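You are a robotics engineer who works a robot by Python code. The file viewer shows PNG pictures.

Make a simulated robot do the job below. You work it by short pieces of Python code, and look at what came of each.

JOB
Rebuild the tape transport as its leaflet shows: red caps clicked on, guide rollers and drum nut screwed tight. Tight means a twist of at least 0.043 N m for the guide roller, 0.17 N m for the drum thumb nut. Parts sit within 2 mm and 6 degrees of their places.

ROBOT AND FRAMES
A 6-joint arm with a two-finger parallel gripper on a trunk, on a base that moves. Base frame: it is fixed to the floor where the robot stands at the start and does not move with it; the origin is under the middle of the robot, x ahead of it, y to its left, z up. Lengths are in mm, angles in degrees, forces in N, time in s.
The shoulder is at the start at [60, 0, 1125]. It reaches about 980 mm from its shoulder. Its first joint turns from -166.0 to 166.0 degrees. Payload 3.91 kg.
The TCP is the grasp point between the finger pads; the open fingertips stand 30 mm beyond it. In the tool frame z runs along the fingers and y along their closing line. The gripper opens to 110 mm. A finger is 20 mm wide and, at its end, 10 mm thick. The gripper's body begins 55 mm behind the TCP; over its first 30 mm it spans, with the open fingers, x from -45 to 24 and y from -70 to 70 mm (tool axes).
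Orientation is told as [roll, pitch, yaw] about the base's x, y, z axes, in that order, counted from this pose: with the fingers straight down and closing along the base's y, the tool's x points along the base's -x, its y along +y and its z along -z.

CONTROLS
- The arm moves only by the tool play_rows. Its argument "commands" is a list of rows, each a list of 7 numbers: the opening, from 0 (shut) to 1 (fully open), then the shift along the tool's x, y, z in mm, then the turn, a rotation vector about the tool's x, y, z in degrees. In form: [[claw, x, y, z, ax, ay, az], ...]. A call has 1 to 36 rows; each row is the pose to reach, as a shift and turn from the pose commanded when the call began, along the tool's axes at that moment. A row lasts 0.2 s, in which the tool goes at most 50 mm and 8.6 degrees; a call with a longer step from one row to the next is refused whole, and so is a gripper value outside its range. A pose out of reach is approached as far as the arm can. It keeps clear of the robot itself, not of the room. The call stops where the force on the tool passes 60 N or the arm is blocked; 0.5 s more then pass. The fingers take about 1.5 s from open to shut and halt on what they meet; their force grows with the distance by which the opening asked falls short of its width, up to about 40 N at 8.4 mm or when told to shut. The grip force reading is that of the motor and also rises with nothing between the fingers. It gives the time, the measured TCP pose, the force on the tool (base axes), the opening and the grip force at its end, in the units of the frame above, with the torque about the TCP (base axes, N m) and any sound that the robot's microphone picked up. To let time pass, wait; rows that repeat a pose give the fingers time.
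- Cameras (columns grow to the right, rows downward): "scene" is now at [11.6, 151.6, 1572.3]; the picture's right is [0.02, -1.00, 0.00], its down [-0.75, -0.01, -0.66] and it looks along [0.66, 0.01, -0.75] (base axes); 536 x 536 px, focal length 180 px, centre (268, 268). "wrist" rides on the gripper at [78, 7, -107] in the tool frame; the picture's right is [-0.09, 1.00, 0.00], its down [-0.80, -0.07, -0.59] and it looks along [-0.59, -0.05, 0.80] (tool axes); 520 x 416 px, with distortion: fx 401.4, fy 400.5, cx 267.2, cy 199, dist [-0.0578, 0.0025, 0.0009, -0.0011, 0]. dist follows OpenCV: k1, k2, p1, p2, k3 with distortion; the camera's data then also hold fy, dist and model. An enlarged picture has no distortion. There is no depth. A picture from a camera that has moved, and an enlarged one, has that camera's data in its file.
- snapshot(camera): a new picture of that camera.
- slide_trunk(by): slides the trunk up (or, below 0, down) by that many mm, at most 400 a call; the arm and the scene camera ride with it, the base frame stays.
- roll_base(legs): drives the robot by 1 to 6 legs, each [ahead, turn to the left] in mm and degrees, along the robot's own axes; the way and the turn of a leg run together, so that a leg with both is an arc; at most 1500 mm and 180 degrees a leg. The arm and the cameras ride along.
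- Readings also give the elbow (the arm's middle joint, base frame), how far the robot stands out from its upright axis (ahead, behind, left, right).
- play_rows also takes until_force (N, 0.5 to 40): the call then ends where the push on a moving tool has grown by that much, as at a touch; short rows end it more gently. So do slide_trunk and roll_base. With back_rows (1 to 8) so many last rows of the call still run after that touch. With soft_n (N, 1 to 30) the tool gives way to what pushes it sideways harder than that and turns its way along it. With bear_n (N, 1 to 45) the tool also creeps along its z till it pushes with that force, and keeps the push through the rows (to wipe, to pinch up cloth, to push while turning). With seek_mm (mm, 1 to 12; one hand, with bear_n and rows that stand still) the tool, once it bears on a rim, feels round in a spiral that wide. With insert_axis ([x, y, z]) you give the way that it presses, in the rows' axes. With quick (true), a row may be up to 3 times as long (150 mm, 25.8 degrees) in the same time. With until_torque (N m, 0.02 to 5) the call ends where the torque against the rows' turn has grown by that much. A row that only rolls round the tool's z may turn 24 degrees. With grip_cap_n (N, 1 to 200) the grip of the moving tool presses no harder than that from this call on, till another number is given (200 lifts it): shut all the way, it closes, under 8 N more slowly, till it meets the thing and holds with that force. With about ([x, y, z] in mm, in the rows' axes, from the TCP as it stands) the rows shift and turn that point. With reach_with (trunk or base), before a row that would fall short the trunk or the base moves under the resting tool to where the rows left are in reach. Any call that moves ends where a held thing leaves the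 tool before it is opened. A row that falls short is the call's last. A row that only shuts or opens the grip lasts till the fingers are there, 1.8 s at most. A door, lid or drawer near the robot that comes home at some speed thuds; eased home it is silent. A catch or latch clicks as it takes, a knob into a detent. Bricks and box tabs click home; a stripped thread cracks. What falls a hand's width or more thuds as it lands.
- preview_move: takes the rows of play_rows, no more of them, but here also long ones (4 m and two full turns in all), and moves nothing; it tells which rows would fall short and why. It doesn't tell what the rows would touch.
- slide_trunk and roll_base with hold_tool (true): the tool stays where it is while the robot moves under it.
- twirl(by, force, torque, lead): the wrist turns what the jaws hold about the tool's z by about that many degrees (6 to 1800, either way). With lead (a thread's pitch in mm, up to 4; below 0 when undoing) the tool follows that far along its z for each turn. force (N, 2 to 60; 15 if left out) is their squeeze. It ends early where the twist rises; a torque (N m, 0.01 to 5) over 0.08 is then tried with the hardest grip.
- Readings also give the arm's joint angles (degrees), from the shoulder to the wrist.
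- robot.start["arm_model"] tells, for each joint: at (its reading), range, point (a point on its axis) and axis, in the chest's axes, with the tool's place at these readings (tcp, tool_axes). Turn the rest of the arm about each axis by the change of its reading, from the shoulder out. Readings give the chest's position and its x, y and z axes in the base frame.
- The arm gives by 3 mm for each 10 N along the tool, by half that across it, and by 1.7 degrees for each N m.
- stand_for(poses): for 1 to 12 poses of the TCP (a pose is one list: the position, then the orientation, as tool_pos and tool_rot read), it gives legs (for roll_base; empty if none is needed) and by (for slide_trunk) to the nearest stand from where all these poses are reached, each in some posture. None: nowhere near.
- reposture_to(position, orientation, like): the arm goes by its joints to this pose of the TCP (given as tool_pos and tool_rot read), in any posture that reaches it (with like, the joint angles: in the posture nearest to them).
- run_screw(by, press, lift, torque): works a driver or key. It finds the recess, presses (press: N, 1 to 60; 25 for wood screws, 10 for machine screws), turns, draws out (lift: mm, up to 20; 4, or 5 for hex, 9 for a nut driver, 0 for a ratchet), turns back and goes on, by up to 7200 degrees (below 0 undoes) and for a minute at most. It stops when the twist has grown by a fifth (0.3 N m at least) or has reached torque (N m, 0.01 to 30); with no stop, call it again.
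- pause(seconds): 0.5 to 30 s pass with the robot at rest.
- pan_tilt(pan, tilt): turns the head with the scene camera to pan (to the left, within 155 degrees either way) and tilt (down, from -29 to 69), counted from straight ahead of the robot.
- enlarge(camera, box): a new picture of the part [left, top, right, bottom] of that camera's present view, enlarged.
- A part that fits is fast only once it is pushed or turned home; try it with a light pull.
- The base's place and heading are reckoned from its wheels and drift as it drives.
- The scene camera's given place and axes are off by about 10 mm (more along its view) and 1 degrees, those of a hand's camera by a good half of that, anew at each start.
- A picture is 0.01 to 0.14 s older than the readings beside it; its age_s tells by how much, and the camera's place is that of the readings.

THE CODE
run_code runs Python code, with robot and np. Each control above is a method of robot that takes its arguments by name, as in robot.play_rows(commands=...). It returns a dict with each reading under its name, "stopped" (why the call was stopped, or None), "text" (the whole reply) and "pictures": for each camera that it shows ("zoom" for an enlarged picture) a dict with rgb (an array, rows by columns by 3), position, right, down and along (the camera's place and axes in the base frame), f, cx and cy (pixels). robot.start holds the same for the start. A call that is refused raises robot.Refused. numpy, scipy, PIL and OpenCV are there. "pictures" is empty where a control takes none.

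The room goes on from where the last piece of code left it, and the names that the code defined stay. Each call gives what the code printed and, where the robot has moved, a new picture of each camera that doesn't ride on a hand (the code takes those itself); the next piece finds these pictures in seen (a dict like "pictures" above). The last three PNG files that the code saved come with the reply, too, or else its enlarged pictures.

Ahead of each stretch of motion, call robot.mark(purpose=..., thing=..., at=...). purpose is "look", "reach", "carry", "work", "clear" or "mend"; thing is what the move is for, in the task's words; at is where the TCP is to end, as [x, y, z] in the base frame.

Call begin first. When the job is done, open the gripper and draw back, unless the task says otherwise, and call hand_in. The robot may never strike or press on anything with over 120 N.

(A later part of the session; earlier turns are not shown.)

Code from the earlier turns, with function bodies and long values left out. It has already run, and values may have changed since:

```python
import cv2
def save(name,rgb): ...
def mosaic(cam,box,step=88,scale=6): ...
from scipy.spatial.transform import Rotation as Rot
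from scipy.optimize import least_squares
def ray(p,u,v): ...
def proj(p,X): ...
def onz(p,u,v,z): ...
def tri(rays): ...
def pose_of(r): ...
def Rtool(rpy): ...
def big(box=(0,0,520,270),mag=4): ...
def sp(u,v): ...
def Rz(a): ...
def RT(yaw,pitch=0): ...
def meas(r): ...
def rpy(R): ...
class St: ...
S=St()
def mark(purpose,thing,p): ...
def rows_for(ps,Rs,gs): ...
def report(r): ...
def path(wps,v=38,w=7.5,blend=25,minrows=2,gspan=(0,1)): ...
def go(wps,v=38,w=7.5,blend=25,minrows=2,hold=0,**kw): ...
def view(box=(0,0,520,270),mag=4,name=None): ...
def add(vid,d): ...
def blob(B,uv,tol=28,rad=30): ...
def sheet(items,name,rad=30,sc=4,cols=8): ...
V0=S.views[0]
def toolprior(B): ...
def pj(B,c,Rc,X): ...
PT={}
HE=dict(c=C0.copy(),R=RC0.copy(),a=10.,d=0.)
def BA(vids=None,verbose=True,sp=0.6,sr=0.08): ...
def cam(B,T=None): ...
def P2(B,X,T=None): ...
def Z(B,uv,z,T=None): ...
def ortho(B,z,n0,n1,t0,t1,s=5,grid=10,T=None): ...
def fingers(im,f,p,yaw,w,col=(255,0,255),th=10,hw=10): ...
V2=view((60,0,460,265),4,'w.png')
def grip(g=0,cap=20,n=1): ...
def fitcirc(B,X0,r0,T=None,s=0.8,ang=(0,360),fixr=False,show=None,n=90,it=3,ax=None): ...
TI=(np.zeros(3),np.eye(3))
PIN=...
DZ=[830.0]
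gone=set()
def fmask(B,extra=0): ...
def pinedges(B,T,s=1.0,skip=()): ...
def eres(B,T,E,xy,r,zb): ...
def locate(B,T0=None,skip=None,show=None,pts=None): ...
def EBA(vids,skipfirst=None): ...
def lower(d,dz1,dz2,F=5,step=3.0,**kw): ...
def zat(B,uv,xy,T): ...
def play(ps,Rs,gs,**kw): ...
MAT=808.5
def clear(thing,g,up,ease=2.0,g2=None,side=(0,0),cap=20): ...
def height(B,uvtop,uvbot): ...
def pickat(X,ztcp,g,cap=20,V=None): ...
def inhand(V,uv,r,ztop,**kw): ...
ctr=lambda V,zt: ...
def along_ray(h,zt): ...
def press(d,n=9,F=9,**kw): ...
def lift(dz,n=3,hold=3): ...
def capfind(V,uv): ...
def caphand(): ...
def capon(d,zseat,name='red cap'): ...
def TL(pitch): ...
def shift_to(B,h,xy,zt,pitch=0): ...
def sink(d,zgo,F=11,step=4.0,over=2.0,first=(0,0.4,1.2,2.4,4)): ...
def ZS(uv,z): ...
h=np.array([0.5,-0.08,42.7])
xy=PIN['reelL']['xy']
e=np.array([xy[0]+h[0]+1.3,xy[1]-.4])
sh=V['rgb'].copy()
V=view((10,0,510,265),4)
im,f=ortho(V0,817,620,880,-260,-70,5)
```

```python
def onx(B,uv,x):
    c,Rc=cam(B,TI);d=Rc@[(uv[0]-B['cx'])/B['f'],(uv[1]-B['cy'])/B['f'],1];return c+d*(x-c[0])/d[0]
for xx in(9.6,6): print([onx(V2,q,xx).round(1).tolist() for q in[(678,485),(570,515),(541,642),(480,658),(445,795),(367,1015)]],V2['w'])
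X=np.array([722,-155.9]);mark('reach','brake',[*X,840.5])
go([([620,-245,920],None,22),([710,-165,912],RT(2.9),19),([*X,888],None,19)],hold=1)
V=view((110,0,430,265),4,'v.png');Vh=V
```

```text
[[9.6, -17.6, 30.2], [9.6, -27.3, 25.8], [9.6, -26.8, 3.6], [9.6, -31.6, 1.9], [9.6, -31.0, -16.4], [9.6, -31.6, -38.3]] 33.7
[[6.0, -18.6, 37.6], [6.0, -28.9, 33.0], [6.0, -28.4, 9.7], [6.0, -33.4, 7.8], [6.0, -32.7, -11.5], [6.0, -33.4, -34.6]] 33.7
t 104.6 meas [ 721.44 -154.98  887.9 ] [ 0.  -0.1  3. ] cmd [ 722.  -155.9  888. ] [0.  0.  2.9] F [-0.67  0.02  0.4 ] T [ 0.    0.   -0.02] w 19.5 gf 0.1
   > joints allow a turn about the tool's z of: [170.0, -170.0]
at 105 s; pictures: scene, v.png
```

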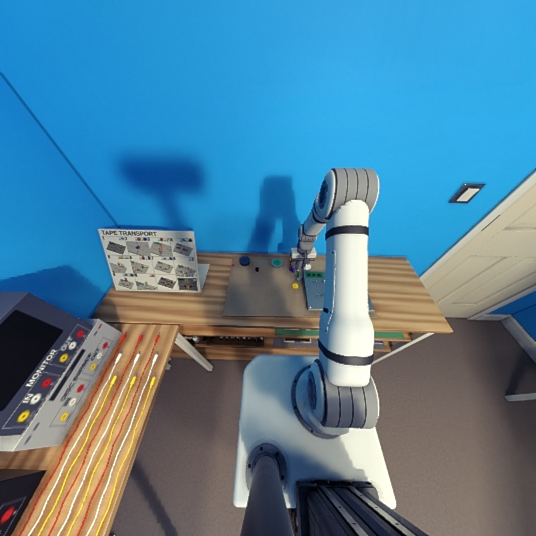

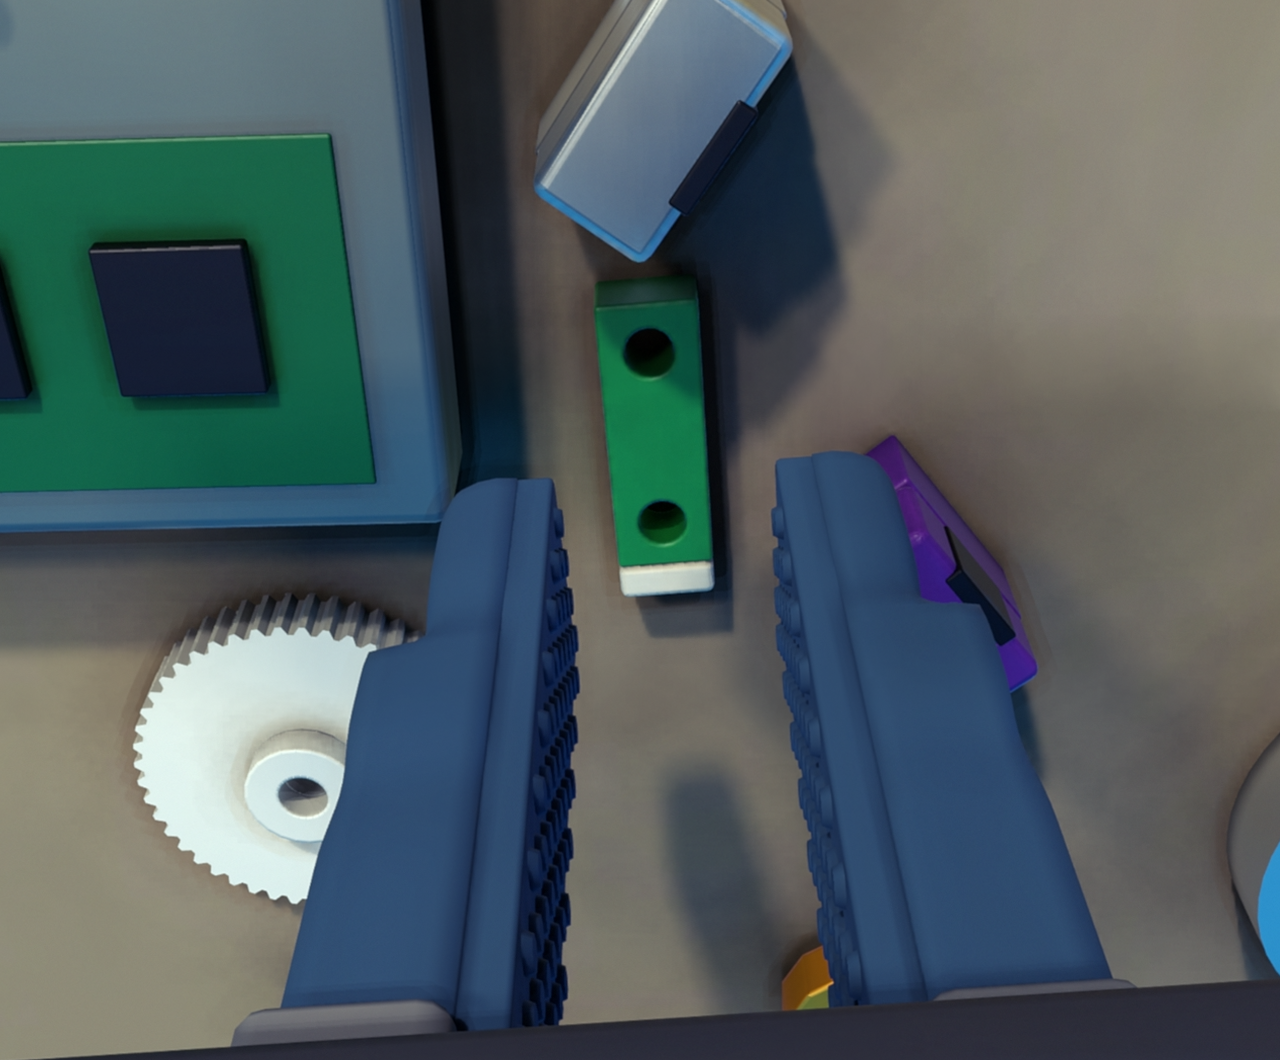

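```python
print('pcb3',Z(V,(331,134),PT['pcb3'][2]),PT['pcb3'],'h',height(V,(648,305),(647,280)),toolprior(V)[0]-S.p)
a=fitcirc(V,Z(V,(649,353),MAT+8),2.9)[0];b=fitcirc(V,Z(V,(662,523),MAT+8),2.9);print(a,b);b=b[0]
yawb=np.degrees(np.arctan2(*(b-a)[1::-1]));print(yawb,np.linalg.norm(a-b),Z(V,(893,436),MAT),Z(V,(445,300),MAT))
X=a+(b-a)*0.27
T=toolprior(V);tgt=S.p+(np.array([X[0],X[1],840.7])-T[0])
go([(tgt,RT(yawb-0.1),19)],v=18);grip(0,20)
V=view((200,70,340,230),6,'v.png');Vg=V
zm=(toolprior(V)[0][2]*2+S.p[2]+0.3)/3-MAT;print(zm)
a=fitcirc(V,[5.9,0,zm-8],2.9,TI,s=1.5);b=fitcirc(V,[-16,0,zm-8],2.9,TI,s=1.5);print(a,b,np.linalg.norm(a[0]-b[0]))
```

```text
pcb3 [ 687.67 -186.34  830.63] [ 687.87 -187.24  830.63] h 8.10206066021999 [-0.95  1.77  0.22]
[ 716.88 -155.66  816.5 ] (array([ 738.83, -154.64,  816.5 ]), np.float64(2.897199991095854), 0.021098753498512757, 0.8777777777777778)
2.6565018078050895 21.97462520421831 [ 732.07 -125.4   808.5 ] [ 712.7  -179.68  808.5 ]
t 106.3 meas [ 722.22 -157.55  840.  ] [-0.1 -0.1  2.4] cmd [ 723.76 -157.16  840.48] [0.   0.   2.56] F [0.1 0.4 0.4] T [ 0.01  0.03 -0.03] w 19.5 gf 0.1
   > joints allow a turn about the tool's z of: [170.0, -170.0]
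t 107.3 meas [ 722.72 -157.47  840.2 ] [-0.1 -0.1  2.4] cmd [ 723.76 -157.16  840.48] [0.   0.   2.56] F [ 0.67 -0.02  0.3 ] T [0.01 0.02 0.02] w 11.6 gf 17.3
   > mean force: [0.07, 0.26, 0.33]
   > joints allow a turn about the tool's z of: [170.0, -170.0]
32.05545609771923
(array([ 5.32, -0.04, 24.06]), np.float64(2.9774754998984476), 0.030950822749553186, 0.8111111111111111) (array([-16.82,  -0.1 ,  24.06]), np.float64(2.971711228914509), 0.04934704902878728, 0.6777777777777778) 22.14599474592069
at 107 s; pictures: scene, v.png
```

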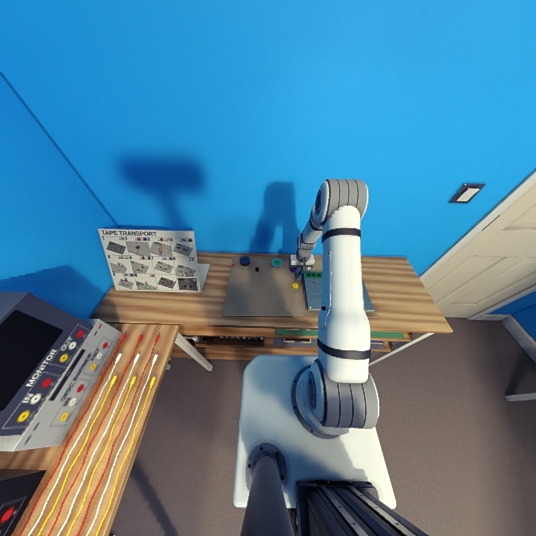

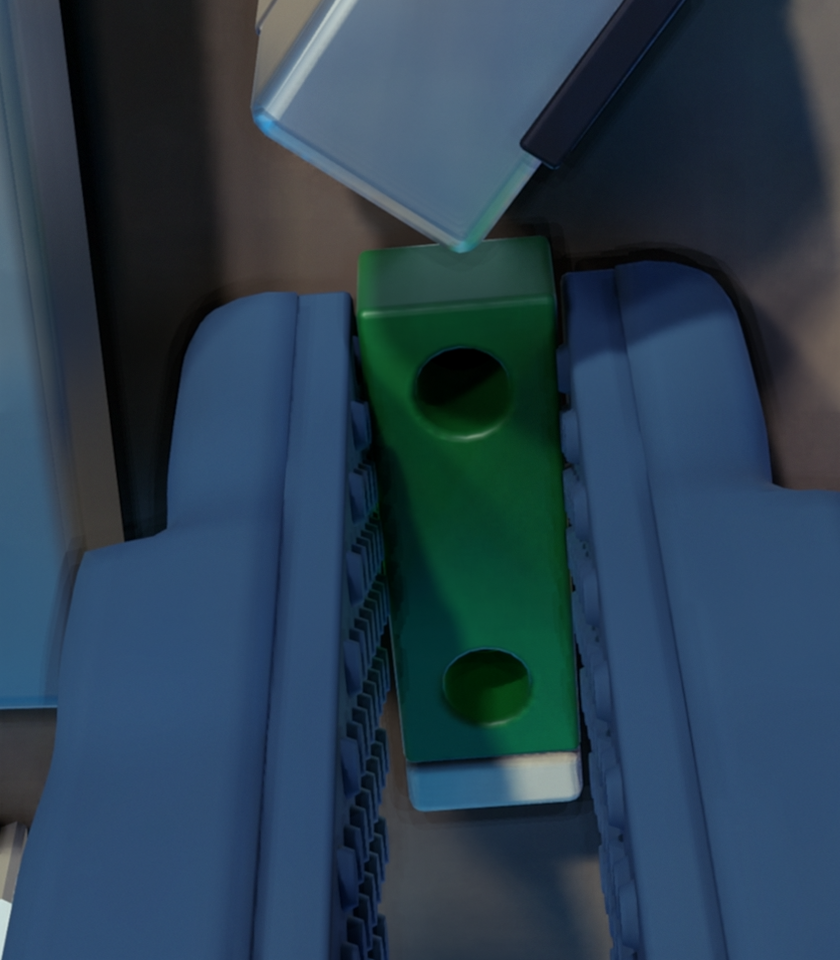

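```python
h=np.array([-5.5,-0.07,31.7]);xy=(PIN['bL1']['xy']+PIN['bL2']['xy'])/2;Rp=RT(-90.6)
e=xy-(Rp@[h[0],h[1],0])[:2]+[1.1,-.4]
mark('carry','brake',[*e,862])
go([([722,-158,890],None,0),([690,-178,912],RT(-20),0),([595,-226,910],RT(-84),0),([*e,898],Rp,0),([*e,878.5],None,0)],hold=1)
V=view((10,0,510,265),4);V['held']=0;sh=V['rgb'].copy();locate(V,show=sh,skip=gone|{'bL1','bL2'});save('v.png',sh)
print(fitcirc(V,[5.5,0,23.7],2.95,TI,s=.7),fitcirc(V,[-16.5,0,23.7],2.95,TI,s=.7),shift_to(V,h,xy,31.7))
```

```text
t 111.1 meas [ 581.89 -232.48  877.9 ] [  0.1  -0.1 -90.6] cmd [ 582.33 -232.71  878.5 ] [  0.    0.  -90.6] F [ 0.31 -0.05  0.3 ] T [ 0.03 -0.05  0.02] w 11.6 gf 17.5
   > joints allow a turn about the tool's z of: [90.0, -250.0]
locate 38 n 60 pins 2 med 0.022 inl 0.95 T-prior [-0.07 -0.45 -0.12 -0.    0.    0.  ] sd [0.23 0.23 0.47] T [ 582.07 -232.3   877.99] [  0.05  -0.02 -90.56] T-cmd [-0.26  0.42 -0.51]
(array([ 5.75, -0.08, 23.7 ]), np.float64(2.9491259346028555), 0.029520813530943713, 0.9444444444444444) (array([-16.65,  -0.21,  23.7 ]), np.float64(3.0798952414000014), 0.029460638820699714, 0.9555555555555556) [-0.87 -0.01]
at 111 s; pictures: scene, v.png
```

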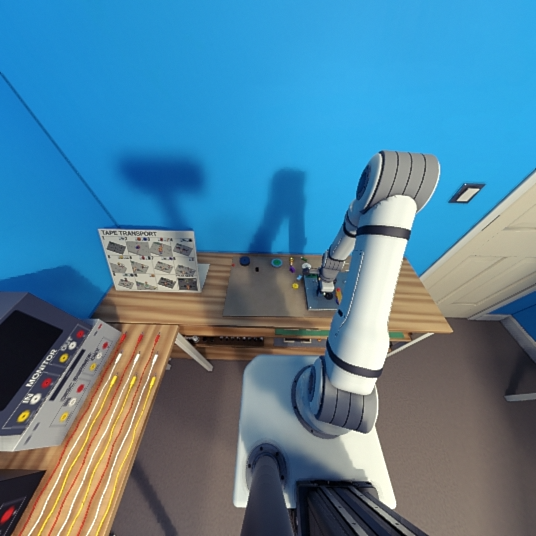

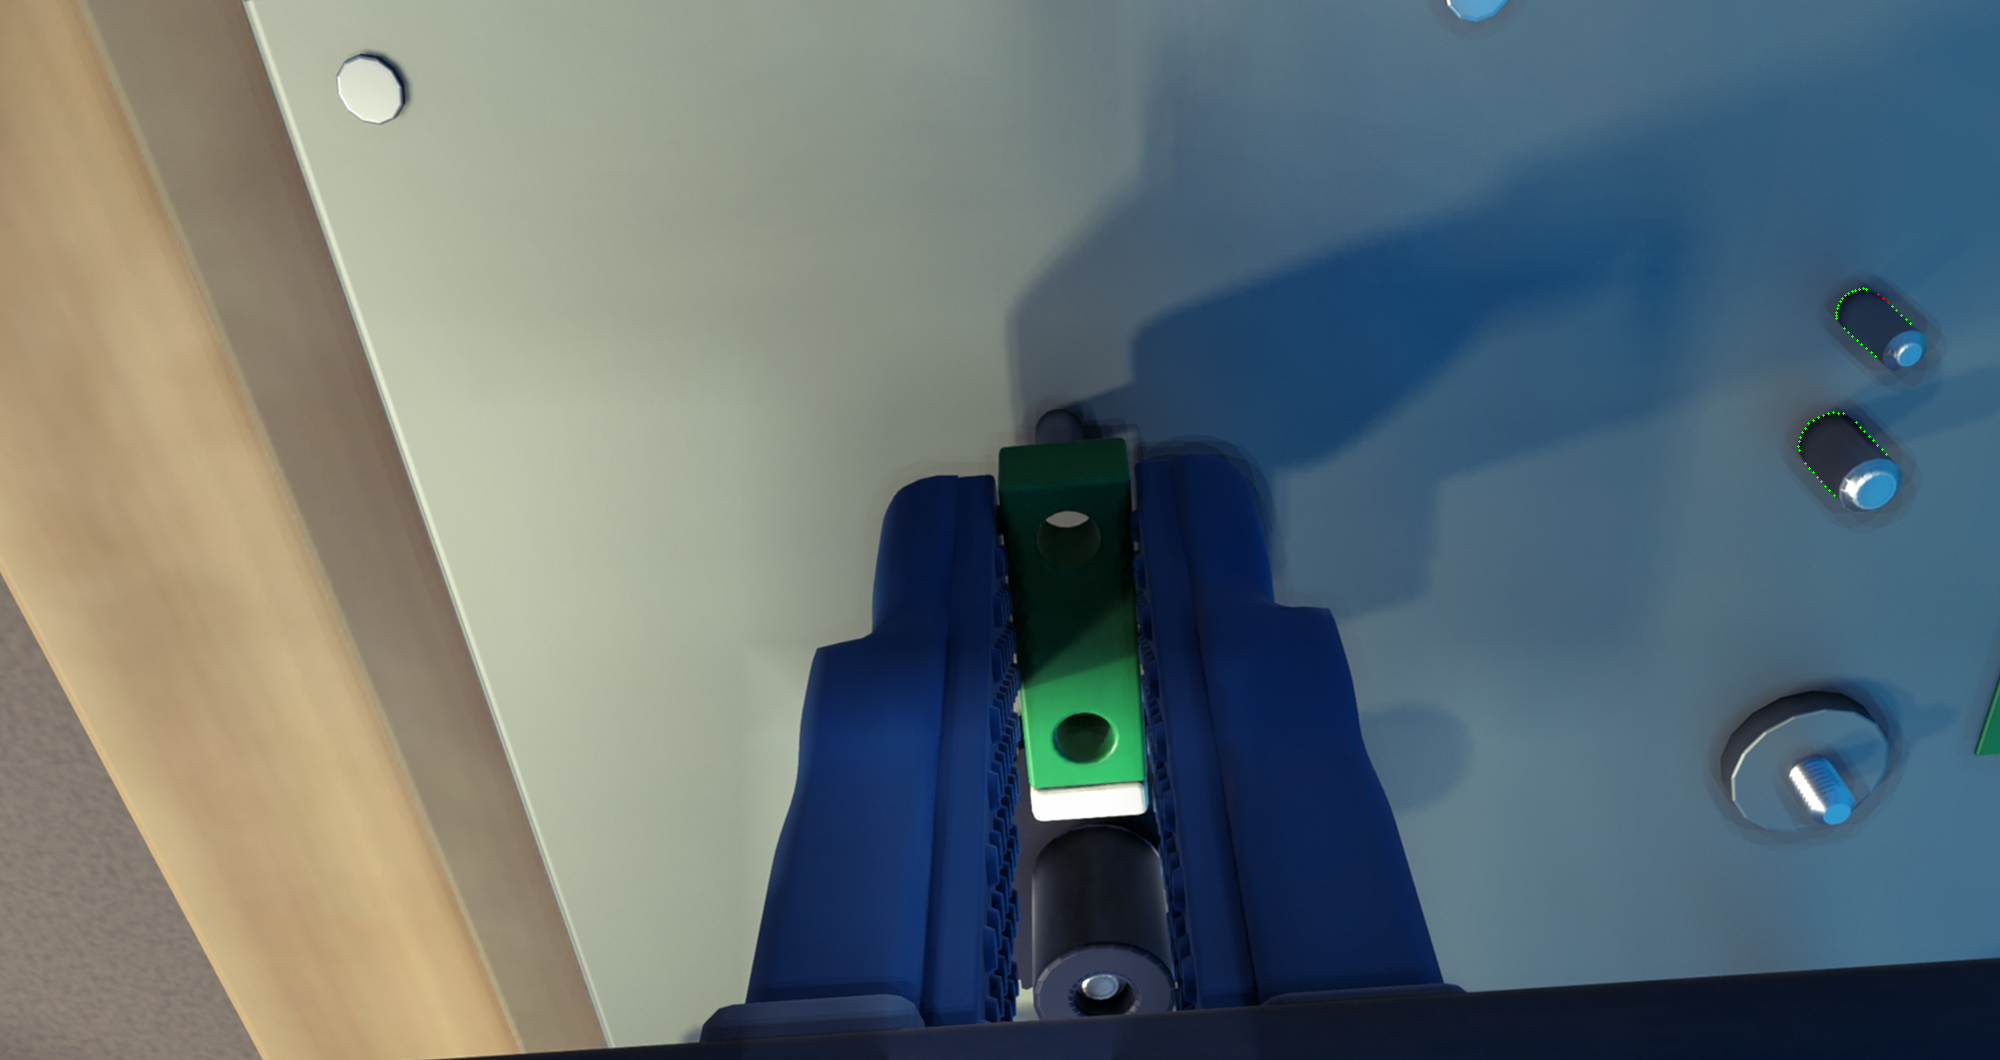

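```python
ud=np.array([np.cos(np.radians(-.6)),np.sin(np.radians(-.6)),0])
PT['scrFL']=PT['scrL']-100*ud;PT['scrFR']=PT['scrR']-100*ud
pts=dict(scrFL=(371,89),reelL=(1100,987),gL=(1836,812),hLb=(1875,488),hLs=(1910,354))
locate(V,skip=gone|{'bL1','bL2'},pts=pts);add(V['id'],pts)
print((P2(V,np.array([PT[k] for k in pts]))-np.array(list(pts.values()))).round(1).tolist())
print(fitcirc(V,[*PIN['bL2']['xy'],DZ[0]],2.5,ang=(20,160),fixr=True,s=.7),PIN['bL2']['xy'])
d=shift_to(V,[-5.45,-.12],xy,31.7);print(d)
```

```text
locate 38 n 60 pins 2 med 0.059 inl 0.9 T-prior [-0.4  -0.23  0.38  0.01 -0.01  0.03] sd [0.08 0.08 0.11] T [ 581.74 -232.08  878.49] [  0.06  -0.01 -90.54] T-cmd [-0.59  0.64 -0.01]
[[-0.9, 0.6], [-0.0, -1.0], [0.2, -0.0], [-1.4, 0.3], [-2.8, -1.3]]
(array([ 581.36, -226.73,  830.47]), 2.5, 0.01071399770438064, 0.9222222222222223) [ 581.2  -226.81]
[-0.5  -0.28]
at 111 s; pictures: none, as the robot has not moved
```

```python
press((-0.4,-0.2),10,F=8)
gone|={'bL1','bL2'}
V=view((10,0,510,265),4);locate(V);save('v.png',V['rgb'][300:1000,700:1500])
```

```text
t 113.3 meas [ 581.49 -232.38  861.2 ] [  0.    0.  -90.5] cmd [ 581.93 -232.91  861.2 ] [  0.    0.  -90.6] F [-0.75 -1.19  8.4 ] T [ 0.11  0.02 -0.02] w 11.6 gf 17.3
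   > mean force: [-0.16, -0.31, 1.81]
   > joints allow a turn about the tool's z of: [90.0, -250.0]
locate 39 n 59 pins 2 med 0.021 inl 0.97 T-prior [ 0.74 -0.46  0.4  -0.   -0.01 -0.  ] sd [0.24 0.24 0.45] T [ 581.99 -232.41  862.23] [ -0.03   0.04 -90.47] T-cmd [0.06 0.51 1.03]
at 113 s; pictures: scene, v.png
```

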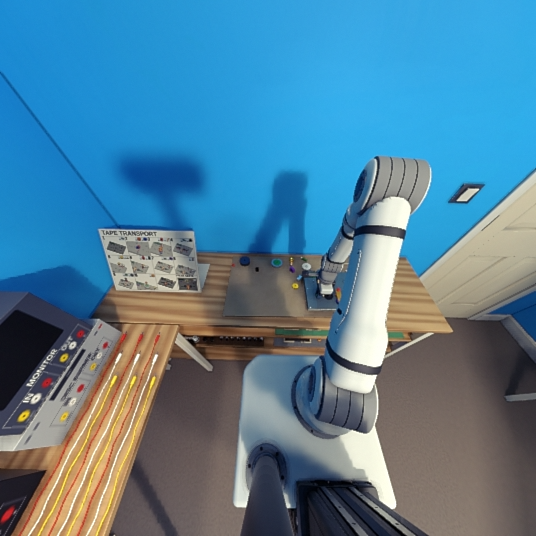

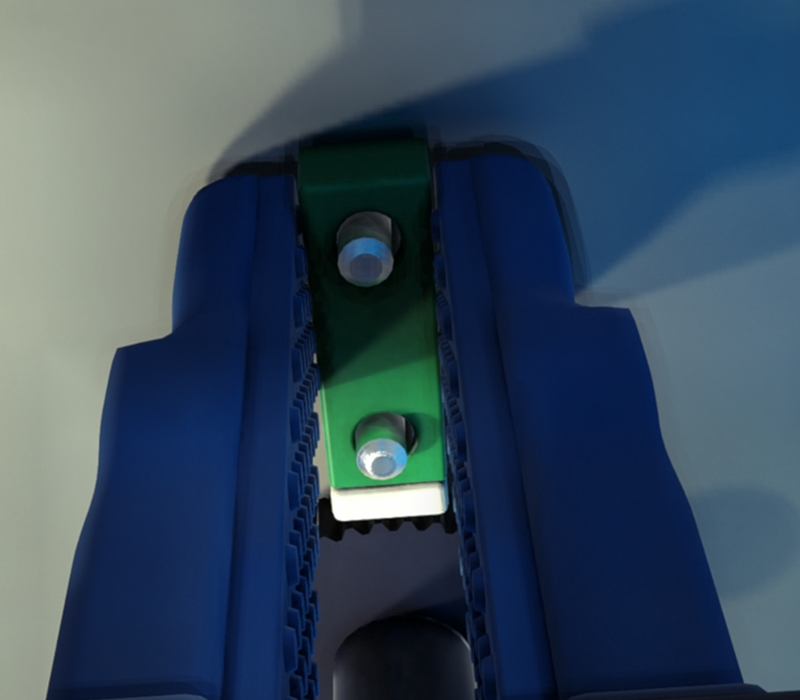

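```python
clear('brake',20,45,ease=2.5)
Rb=RT(27,-27);tip=np.array([831.5,-200.0,MAT+5.8]);pg=tip-Rb@[0,0,30];print(pg)
cor=np.array([[x,y,z] for x in(-45,24) for y in(-70,70) for z in(-55,-85)]);print('body n max',(pg+cor@Rb.T)[:,0].max(),'cam',pg+Rb@HE['c'])
print(robot.preview_move(commands=rows_for([pg+[0,0,45],pg],[Rb]*2,[38,38]))['text'])
mark('reach','brake',pg)
go([([660,-225,925],RT(-45,-4),30),(pg+[-25,0,70],RT(24,-25),38),(pg+[0,0,42],Rb,38)],hold=1)
V=view((60,0,460,265),4,'v.png');Vh=V
```

```text
t 115.1 meas [ 580.41 -232.71  905.5 ] [  0.1  -0.  -90.5] cmd [ 581.93 -232.91  908.7 ] [  0.    0.  -90.6] F [0.05 0.31 0.2 ] T [0.   0.   0.01] w 19.6 gf 0.1
   > joints allow a turn about the tool's z of: [90.0, -250.0]
[ 819.36 -206.18  841.03]
body n max 864.6212808974137 cam [ 714.28 -257.2   902.42]
every row is in reach
t 119.5 meas [ 819.51 -204.85  883.9 ] [  0.2 -27.2  27. ] cmd [ 819.36 -206.18  883.03] [  0. -27.  27.] F [ 0.03  1.12 -0.3 ] T [-0.01  0.   -0.01] w 37.7 gf 0.1
   > joints allow a turn about the tool's z of: [260.0, -80.0]
at 119 s; pictures: scene, v.png
```

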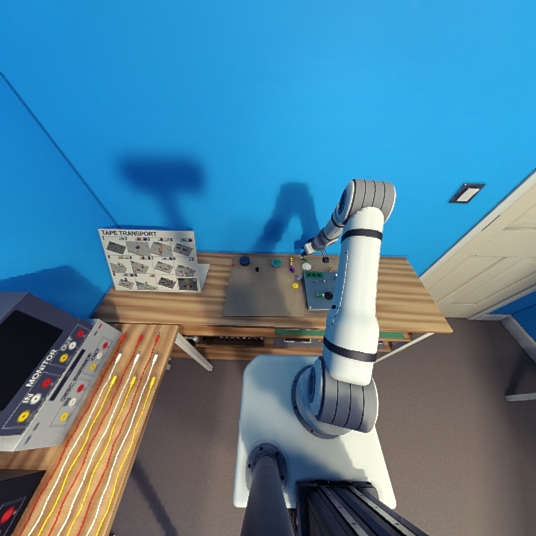

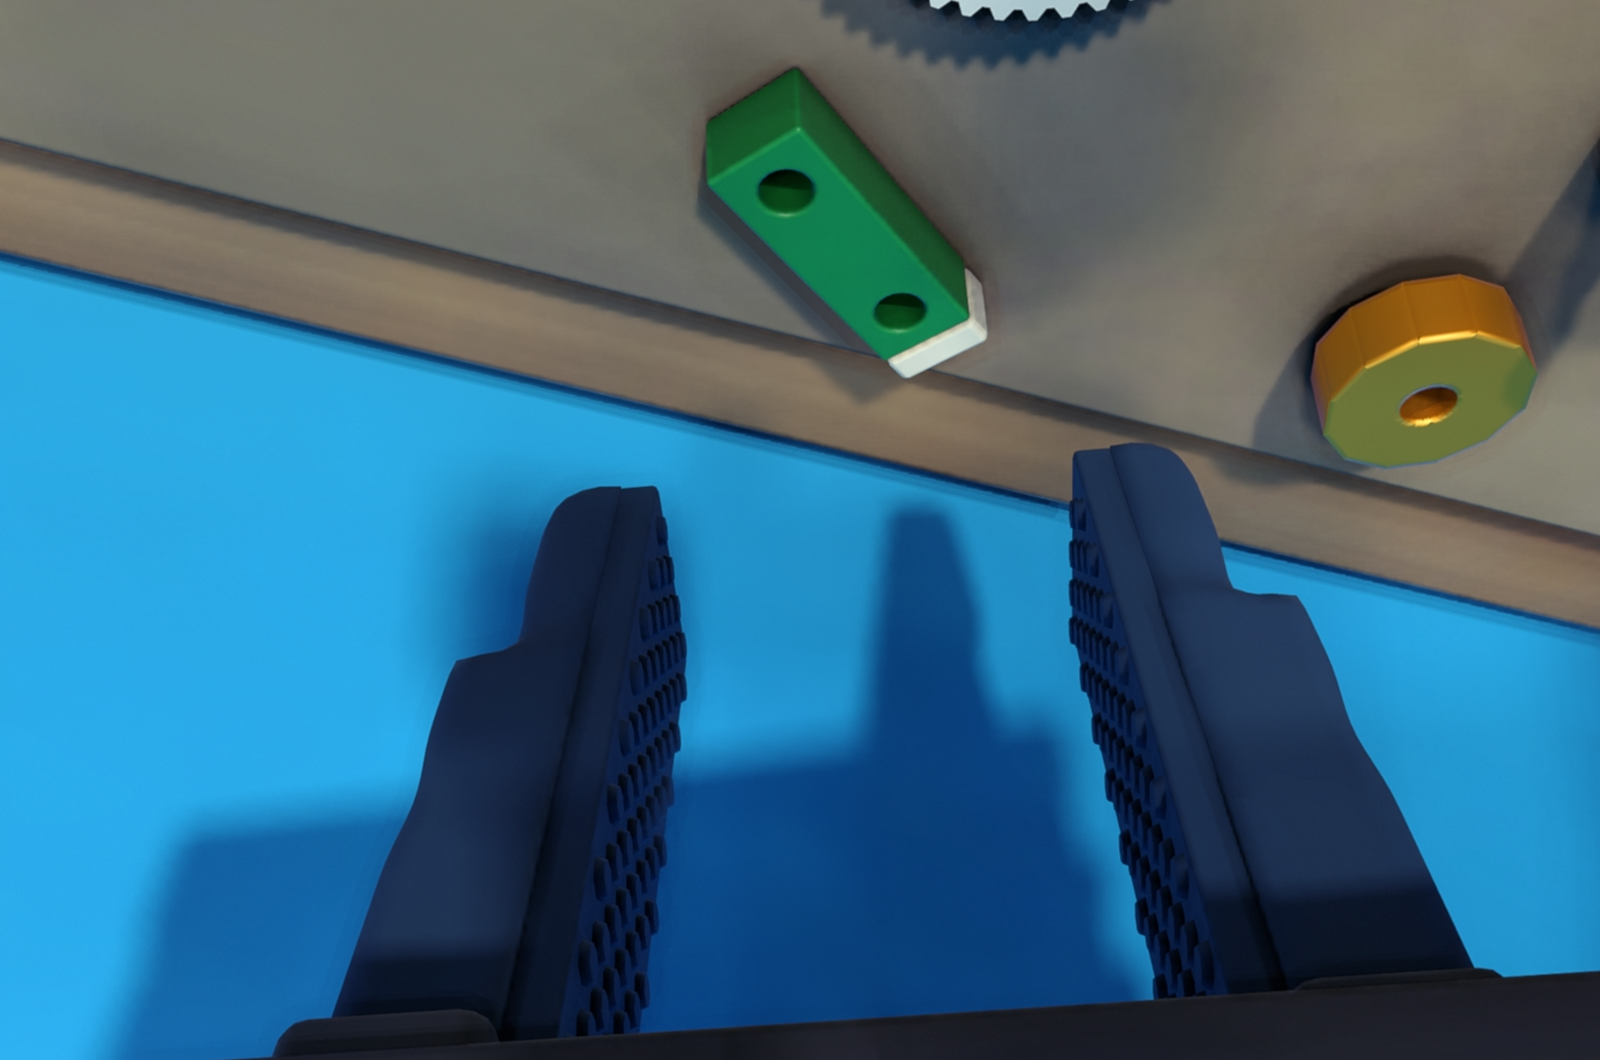

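```python
Vnut=V
a=fitcirc(V,Z(V,(786,192),MAT+8),2.9)[0];b=fitcirc(V,Z(V,(899,312),MAT+8),2.9)[0];print(a,b,np.linalg.norm(a-b),np.degrees(np.arctan2(*(b-a)[1::-1])),toolprior(V)[0]-S.p)
print('wall',Z(V,(0,250),806.5),Z(V,(1599,628),806.5),'nut h',height(V,(1420,335),(1404,281)),[Z(V,(1428,405),MAT+hh) for hh in(8,10,12)])
m=(a+b)/2;tip=m+Rz(27)@[2.5,0.5,0];tip[2]=MAT+5.8
T=toolprior(V);tgt=S.p+(tip-T[1]@[0,0,30]-T[0]);tgt[2]=(tgt[2]+841.0)/2;print(tgt)
go([(tgt,None,37)],v=16,hold=1);grip(0,7);grip(0,20)
V=view((170,60,370,240),5,'v.png');Vg=V
```

```text
[ 826.67 -208.81  816.5 ] [ 838.66 -190.27  816.5 ] 22.083696746761753 57.11094494230051 [-0.34  0.31  1.03]
wall [ 874.06 -285.5   806.5 ] [877.39 -39.82 806.5 ] nut h 8.480974752383872 [array([ 831.23, -120.18,  816.5 ]), array([ 829.41, -122.31,  818.5 ]), array([ 827.59, -124.44,  820.5 ])]
[ 822.85 -204.55  840.48]
t 120.7 meas [ 822.68 -203.37  841.2 ] [  0.1 -27.   27. ] cmd [ 822.85 -204.55  840.48] [  0. -27.  27.] F [ 0.26 -0.36  0.3 ] T [ 0.01  0.   -0.01] w 37.7 gf 0.0
   > joints allow a turn about the tool's z of: [270.0, -80.0]
t 123.1 meas [ 822.91 -203.15  841.7 ] [  0.1 -27.1  26.8] cmd [ 822.85 -204.55  840.48] [  0. -27.  27.] F [ 0.53 -0.28  1.5 ] T [ 0.02 -0.05  0.03] w 11.6 gf 9.3
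   > mean force: [-0.02, 0.21, 0.28]
   > joints allow a turn about the tool's z of: [270.0, -80.0]
t 123.6 meas [ 822.24 -203.13  841.7 ] [  0.  -27.1  26.8] cmd [ 822.85 -204.55  840.48] [  0. -27.  27.] F [-0.63 -0.12  1.7 ] T [0.03 0.06 0.01] w 11.5 gf 17.6
   > mean force: [-0.11, 0.71, 1.88]
   > joints allow a turn about the tool's z of: [270.0, -80.0]
at 124 s; pictures: scene, v.png
```

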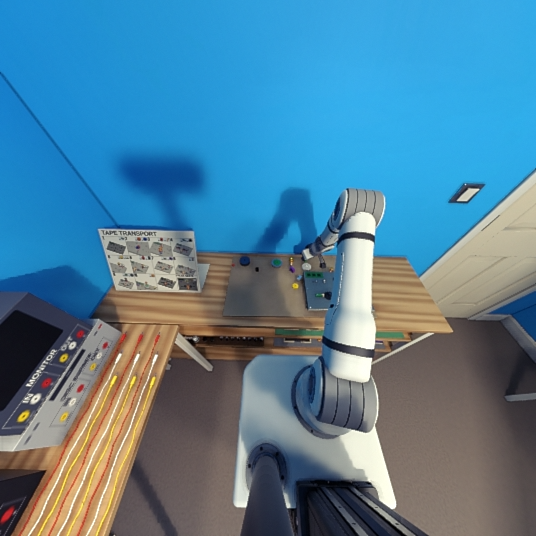

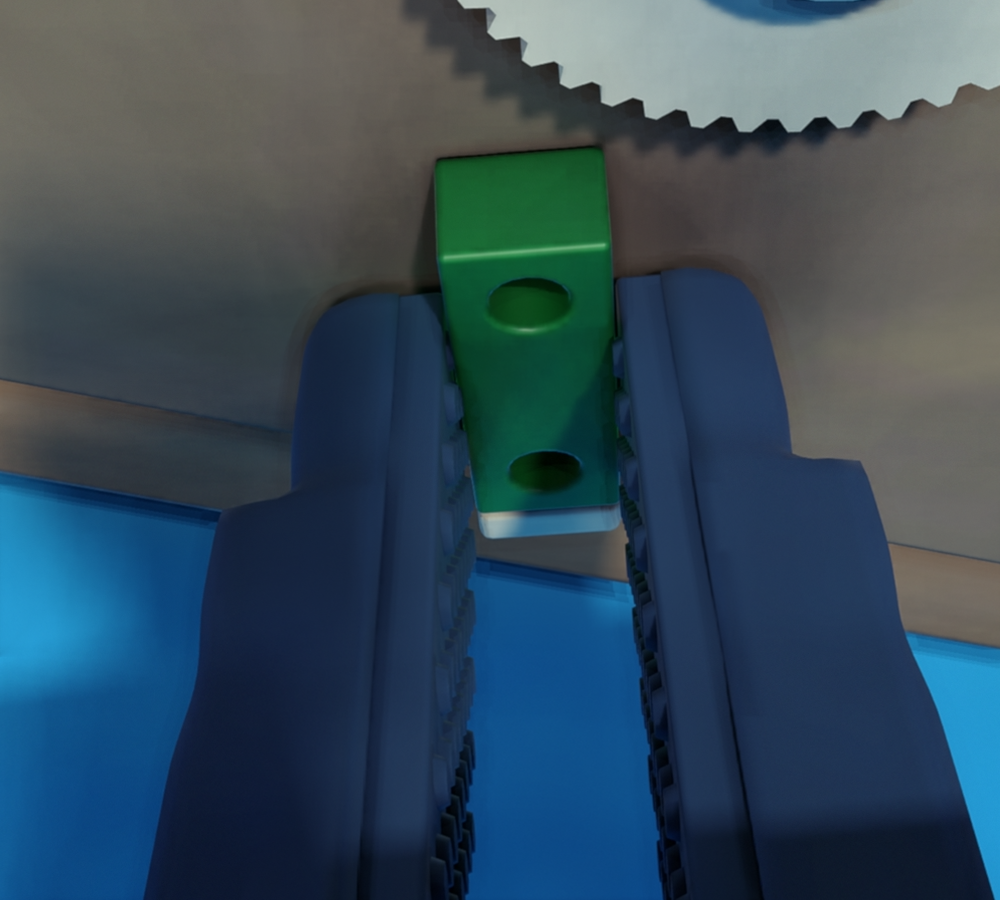

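```python
L27=TL(-27.05)
zm=toolprior(V)[0][2]-MAT;print(zm,S.p[2]-MAT)
sh=V['rgb'].copy()
for z in(zm-1,zm,zm+1):
    a=fitcirc(V,Z(V,(529,305),z-8,L27),2.95,L27,s=.6,show=sh if z==zm else None);b=fitcirc(V,Z(V,(545,471),z-8,L27),2.95,L27,s=.6,show=sh if z==zm else None)
    print(z,a,b,np.linalg.norm(a[0]-b[0]))
    print('   near bottom edge',Z(V,(520,152),z,L27),'near top',Z(V,(526,251),z-8,L27),'green far top',Z(V,(548,509),z-8,L27))
print('other brake',Z(S.views[37],(455,243),31.7,TI),Z(S.views[37],(457,305),23.7,TI),Z(S.views[37],(492,756),23.7,TI))
save('v.png',cv2.resize(sh[120:560,380:680],None,fx=2.5,fy=2.5,interpolation=cv2.INTER_CUBIC))
```

```text
33.48224487846994 31.9848619053339
32.48224487846994 (array([ 1.9 , -0.08, 24.48]), np.float64(2.8825442426324086), 0.023450857352012466, 0.8) (array([-20.24,  -0.12,  24.48]), np.float64(2.9289131956612486), 0.05823755641297912, 0.7222222222222222) 22.140381595075716
   near bottom edge [ 8.31  0.15 32.48] near top [ 7.68  0.11 24.48] green far top [-26.18  -0.12  24.48]
33.48224487846994 (array([ 0.56, -0.11, 25.48]), np.float64(2.916495866717431), 0.03838062742797099, 0.8111111111111111) (array([-21.84,  -0.15,  25.48]), np.float64(2.963478416342013), 0.0589814080195179, 0.7222222222222222) 22.398740126428148
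   near bottom edge [ 7.16  0.13 33.48] near top [ 6.41  0.08 25.48] green far top [-27.85  -0.14  25.48]
34.48224487846994 (array([-0.78, -0.14, 26.48]), np.float64(2.9495289625556995), 0.03949253656481422, 0.8111111111111111) (array([-23.44,  -0.17,  26.48]), np.float64(2.9986294564134828), 0.05927925684512125, 0.7111111111111111) 22.656774282724506
   near bottom edge [ 6.    0.1  34.48] near top [ 5.13  0.06 26.48] green far top [-29.52  -0.17  26.48]
other brake [11.65  0.11 31.7 ] [11.37  0.05 23.7 ] [-22.4   -0.13  23.7 ]
at 124 s; pictures: v.png
```

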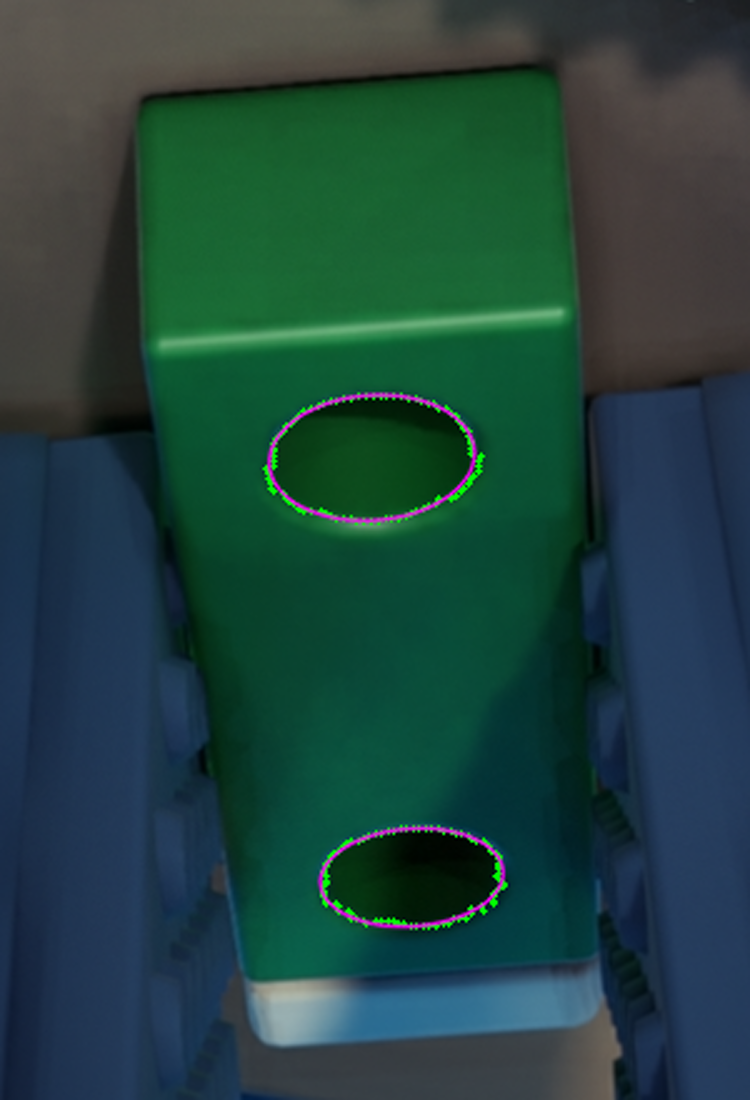

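```python
h=np.array([-8.8,-0.1,32.3]);xy=(PIN['bR1']['xy']+PIN['bR2']['xy'])/2;Rp=RT(89.4,-27)
e=xy-(RT(89.4)@[h[0],h[1],0])[:2]+[0.9,-.5]
wps=[([815,-208,885],None,0),([750,-260,932],RT(40,-27),0),([600,-410,925],RT(86,-27),0),([*e,902],Rp,0),([*e,880],None,0)]
ps,Rs,gs=path(wps);print(len(ps),S.r['joint angles'],robot.preview_move(commands=rows_for(ps,Rs,gs))['text'])
AM=robot.start['arm_model']
def fk(q):
    p=np.array(AM['tcp']);R=np.array(AM['tool_axes']).T
    for j in reversed(range(7)):
        if j==2: continue
        Q=Rot.from_rotvec(np.array(AM['axis'][j])*(q[j]-AM['at'][j]),degrees=True).as_matrix();p=Q@(p-AM['point'][j])+AM['point'][j];R=Q@R
    return p+CH,R
CH=np.zeros(3);q0=np.array(S.r['joint angles']);CH=meas(S.r)[0]-fk(q0)[0];print(CH,rpy(fk(q0)[1]))
def ikpath(ps,Rs):
    q=np.array(S.r['joint angles'],float);o=[]
    for p,R in zip(ps,Rs):
        q1=q.copy();q=least_squares(lambda q:np.r_[fk(q)[0]-p,3*Rot.from_matrix(fk(q)[1]@R.T).as_rotvec(degrees=True),(q-q1)*1e-3],q).x;o.append(q)
    return np.array(o)
print(ikpath(ps,Rs)[::2].round(0))
```

```text
14 [10.4, 55.0, 0.0, 94.3, 62.3, 18.2, -95.2] every row is in reach
[ 118.16 -142.57 1124.54] [  0.12 -27.01  26.85]
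[[  11.   54.    0.   95.   61.   18.  -94.]
 [  13.   47.    0.  100.   55.   23.  -94.]
 [  20.   42.    0.  105.   52.   30. -106.]
 [  27.   41.    0.  105.   45.   39. -120.]
 [  34.   42.    0.  104.   37.   47. -132.]
 [  40.   44.   -0.  101.   28.   54. -143.]
 [  43.   48.   -0.  100.   24.   54. -151.]]
at 124 s; pictures: scene
```

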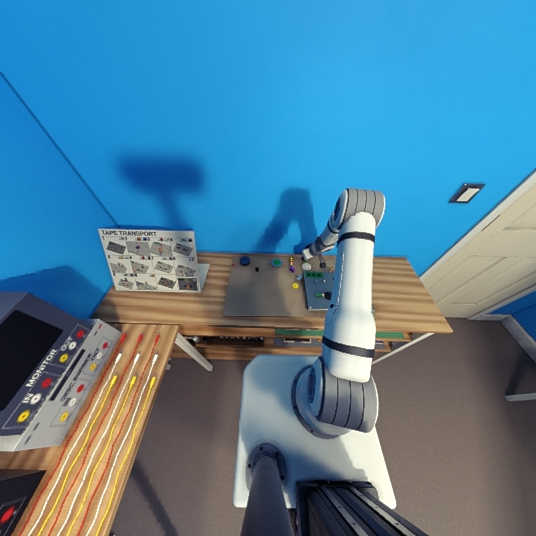

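```python
mark('carry','brake',[*e,863])
go(wps,v=34,w=6.5,hold=1)
V=view((10,0,510,265),4);V['held']=0;sh=V['rgb'].copy();locate(V,show=sh,skip=gone|{'bR1','bR2'});save('v.png',sh)
print(fitcirc(V,[2.1,-.1,24.3],2.9,L27,s=.5),fitcirc(V,[-20,-.1,24.3],2.9,L27,s=.5),shift_to(V,h,xy,32.3,-27.05))
```

```text
t 127.0 meas [ 578.11 -427.03  879.7 ] [ -0.1 -27.   89.7] cmd [ 579.8  -427.19  880.  ] [  0.  -27.   89.4] F [ 0.11 -0.85 -0.1 ] T [-0.    0.04  0.01] w 11.5 gf 17.4
   > joints allow a turn about the tool's z of: [320.0, -20.0]
locate 42 n 136 pins 5 med 0.04 inl 0.83 T-prior [ 0.53 -0.08  1.07 -0.02  0.01 -0.02] sd [0.09 0.14 0.18] T [ 578.01 -427.76  880.61] [ -0.2  -26.95  89.71] T-cmd [-1.79 -0.57  0.61]
(array([ 2.06, -0.05, 24.3 ]), np.float64(2.9628516061061814), 0.043830726806447284, 0.7333333333333333) (array([-19.89,  -0.04,  24.3 ]), np.float64(2.8930975186423944), 0.08400168716322454, 0.7444444444444445) [0.82 1.13]
at 127 s; pictures: scene, v.png
```

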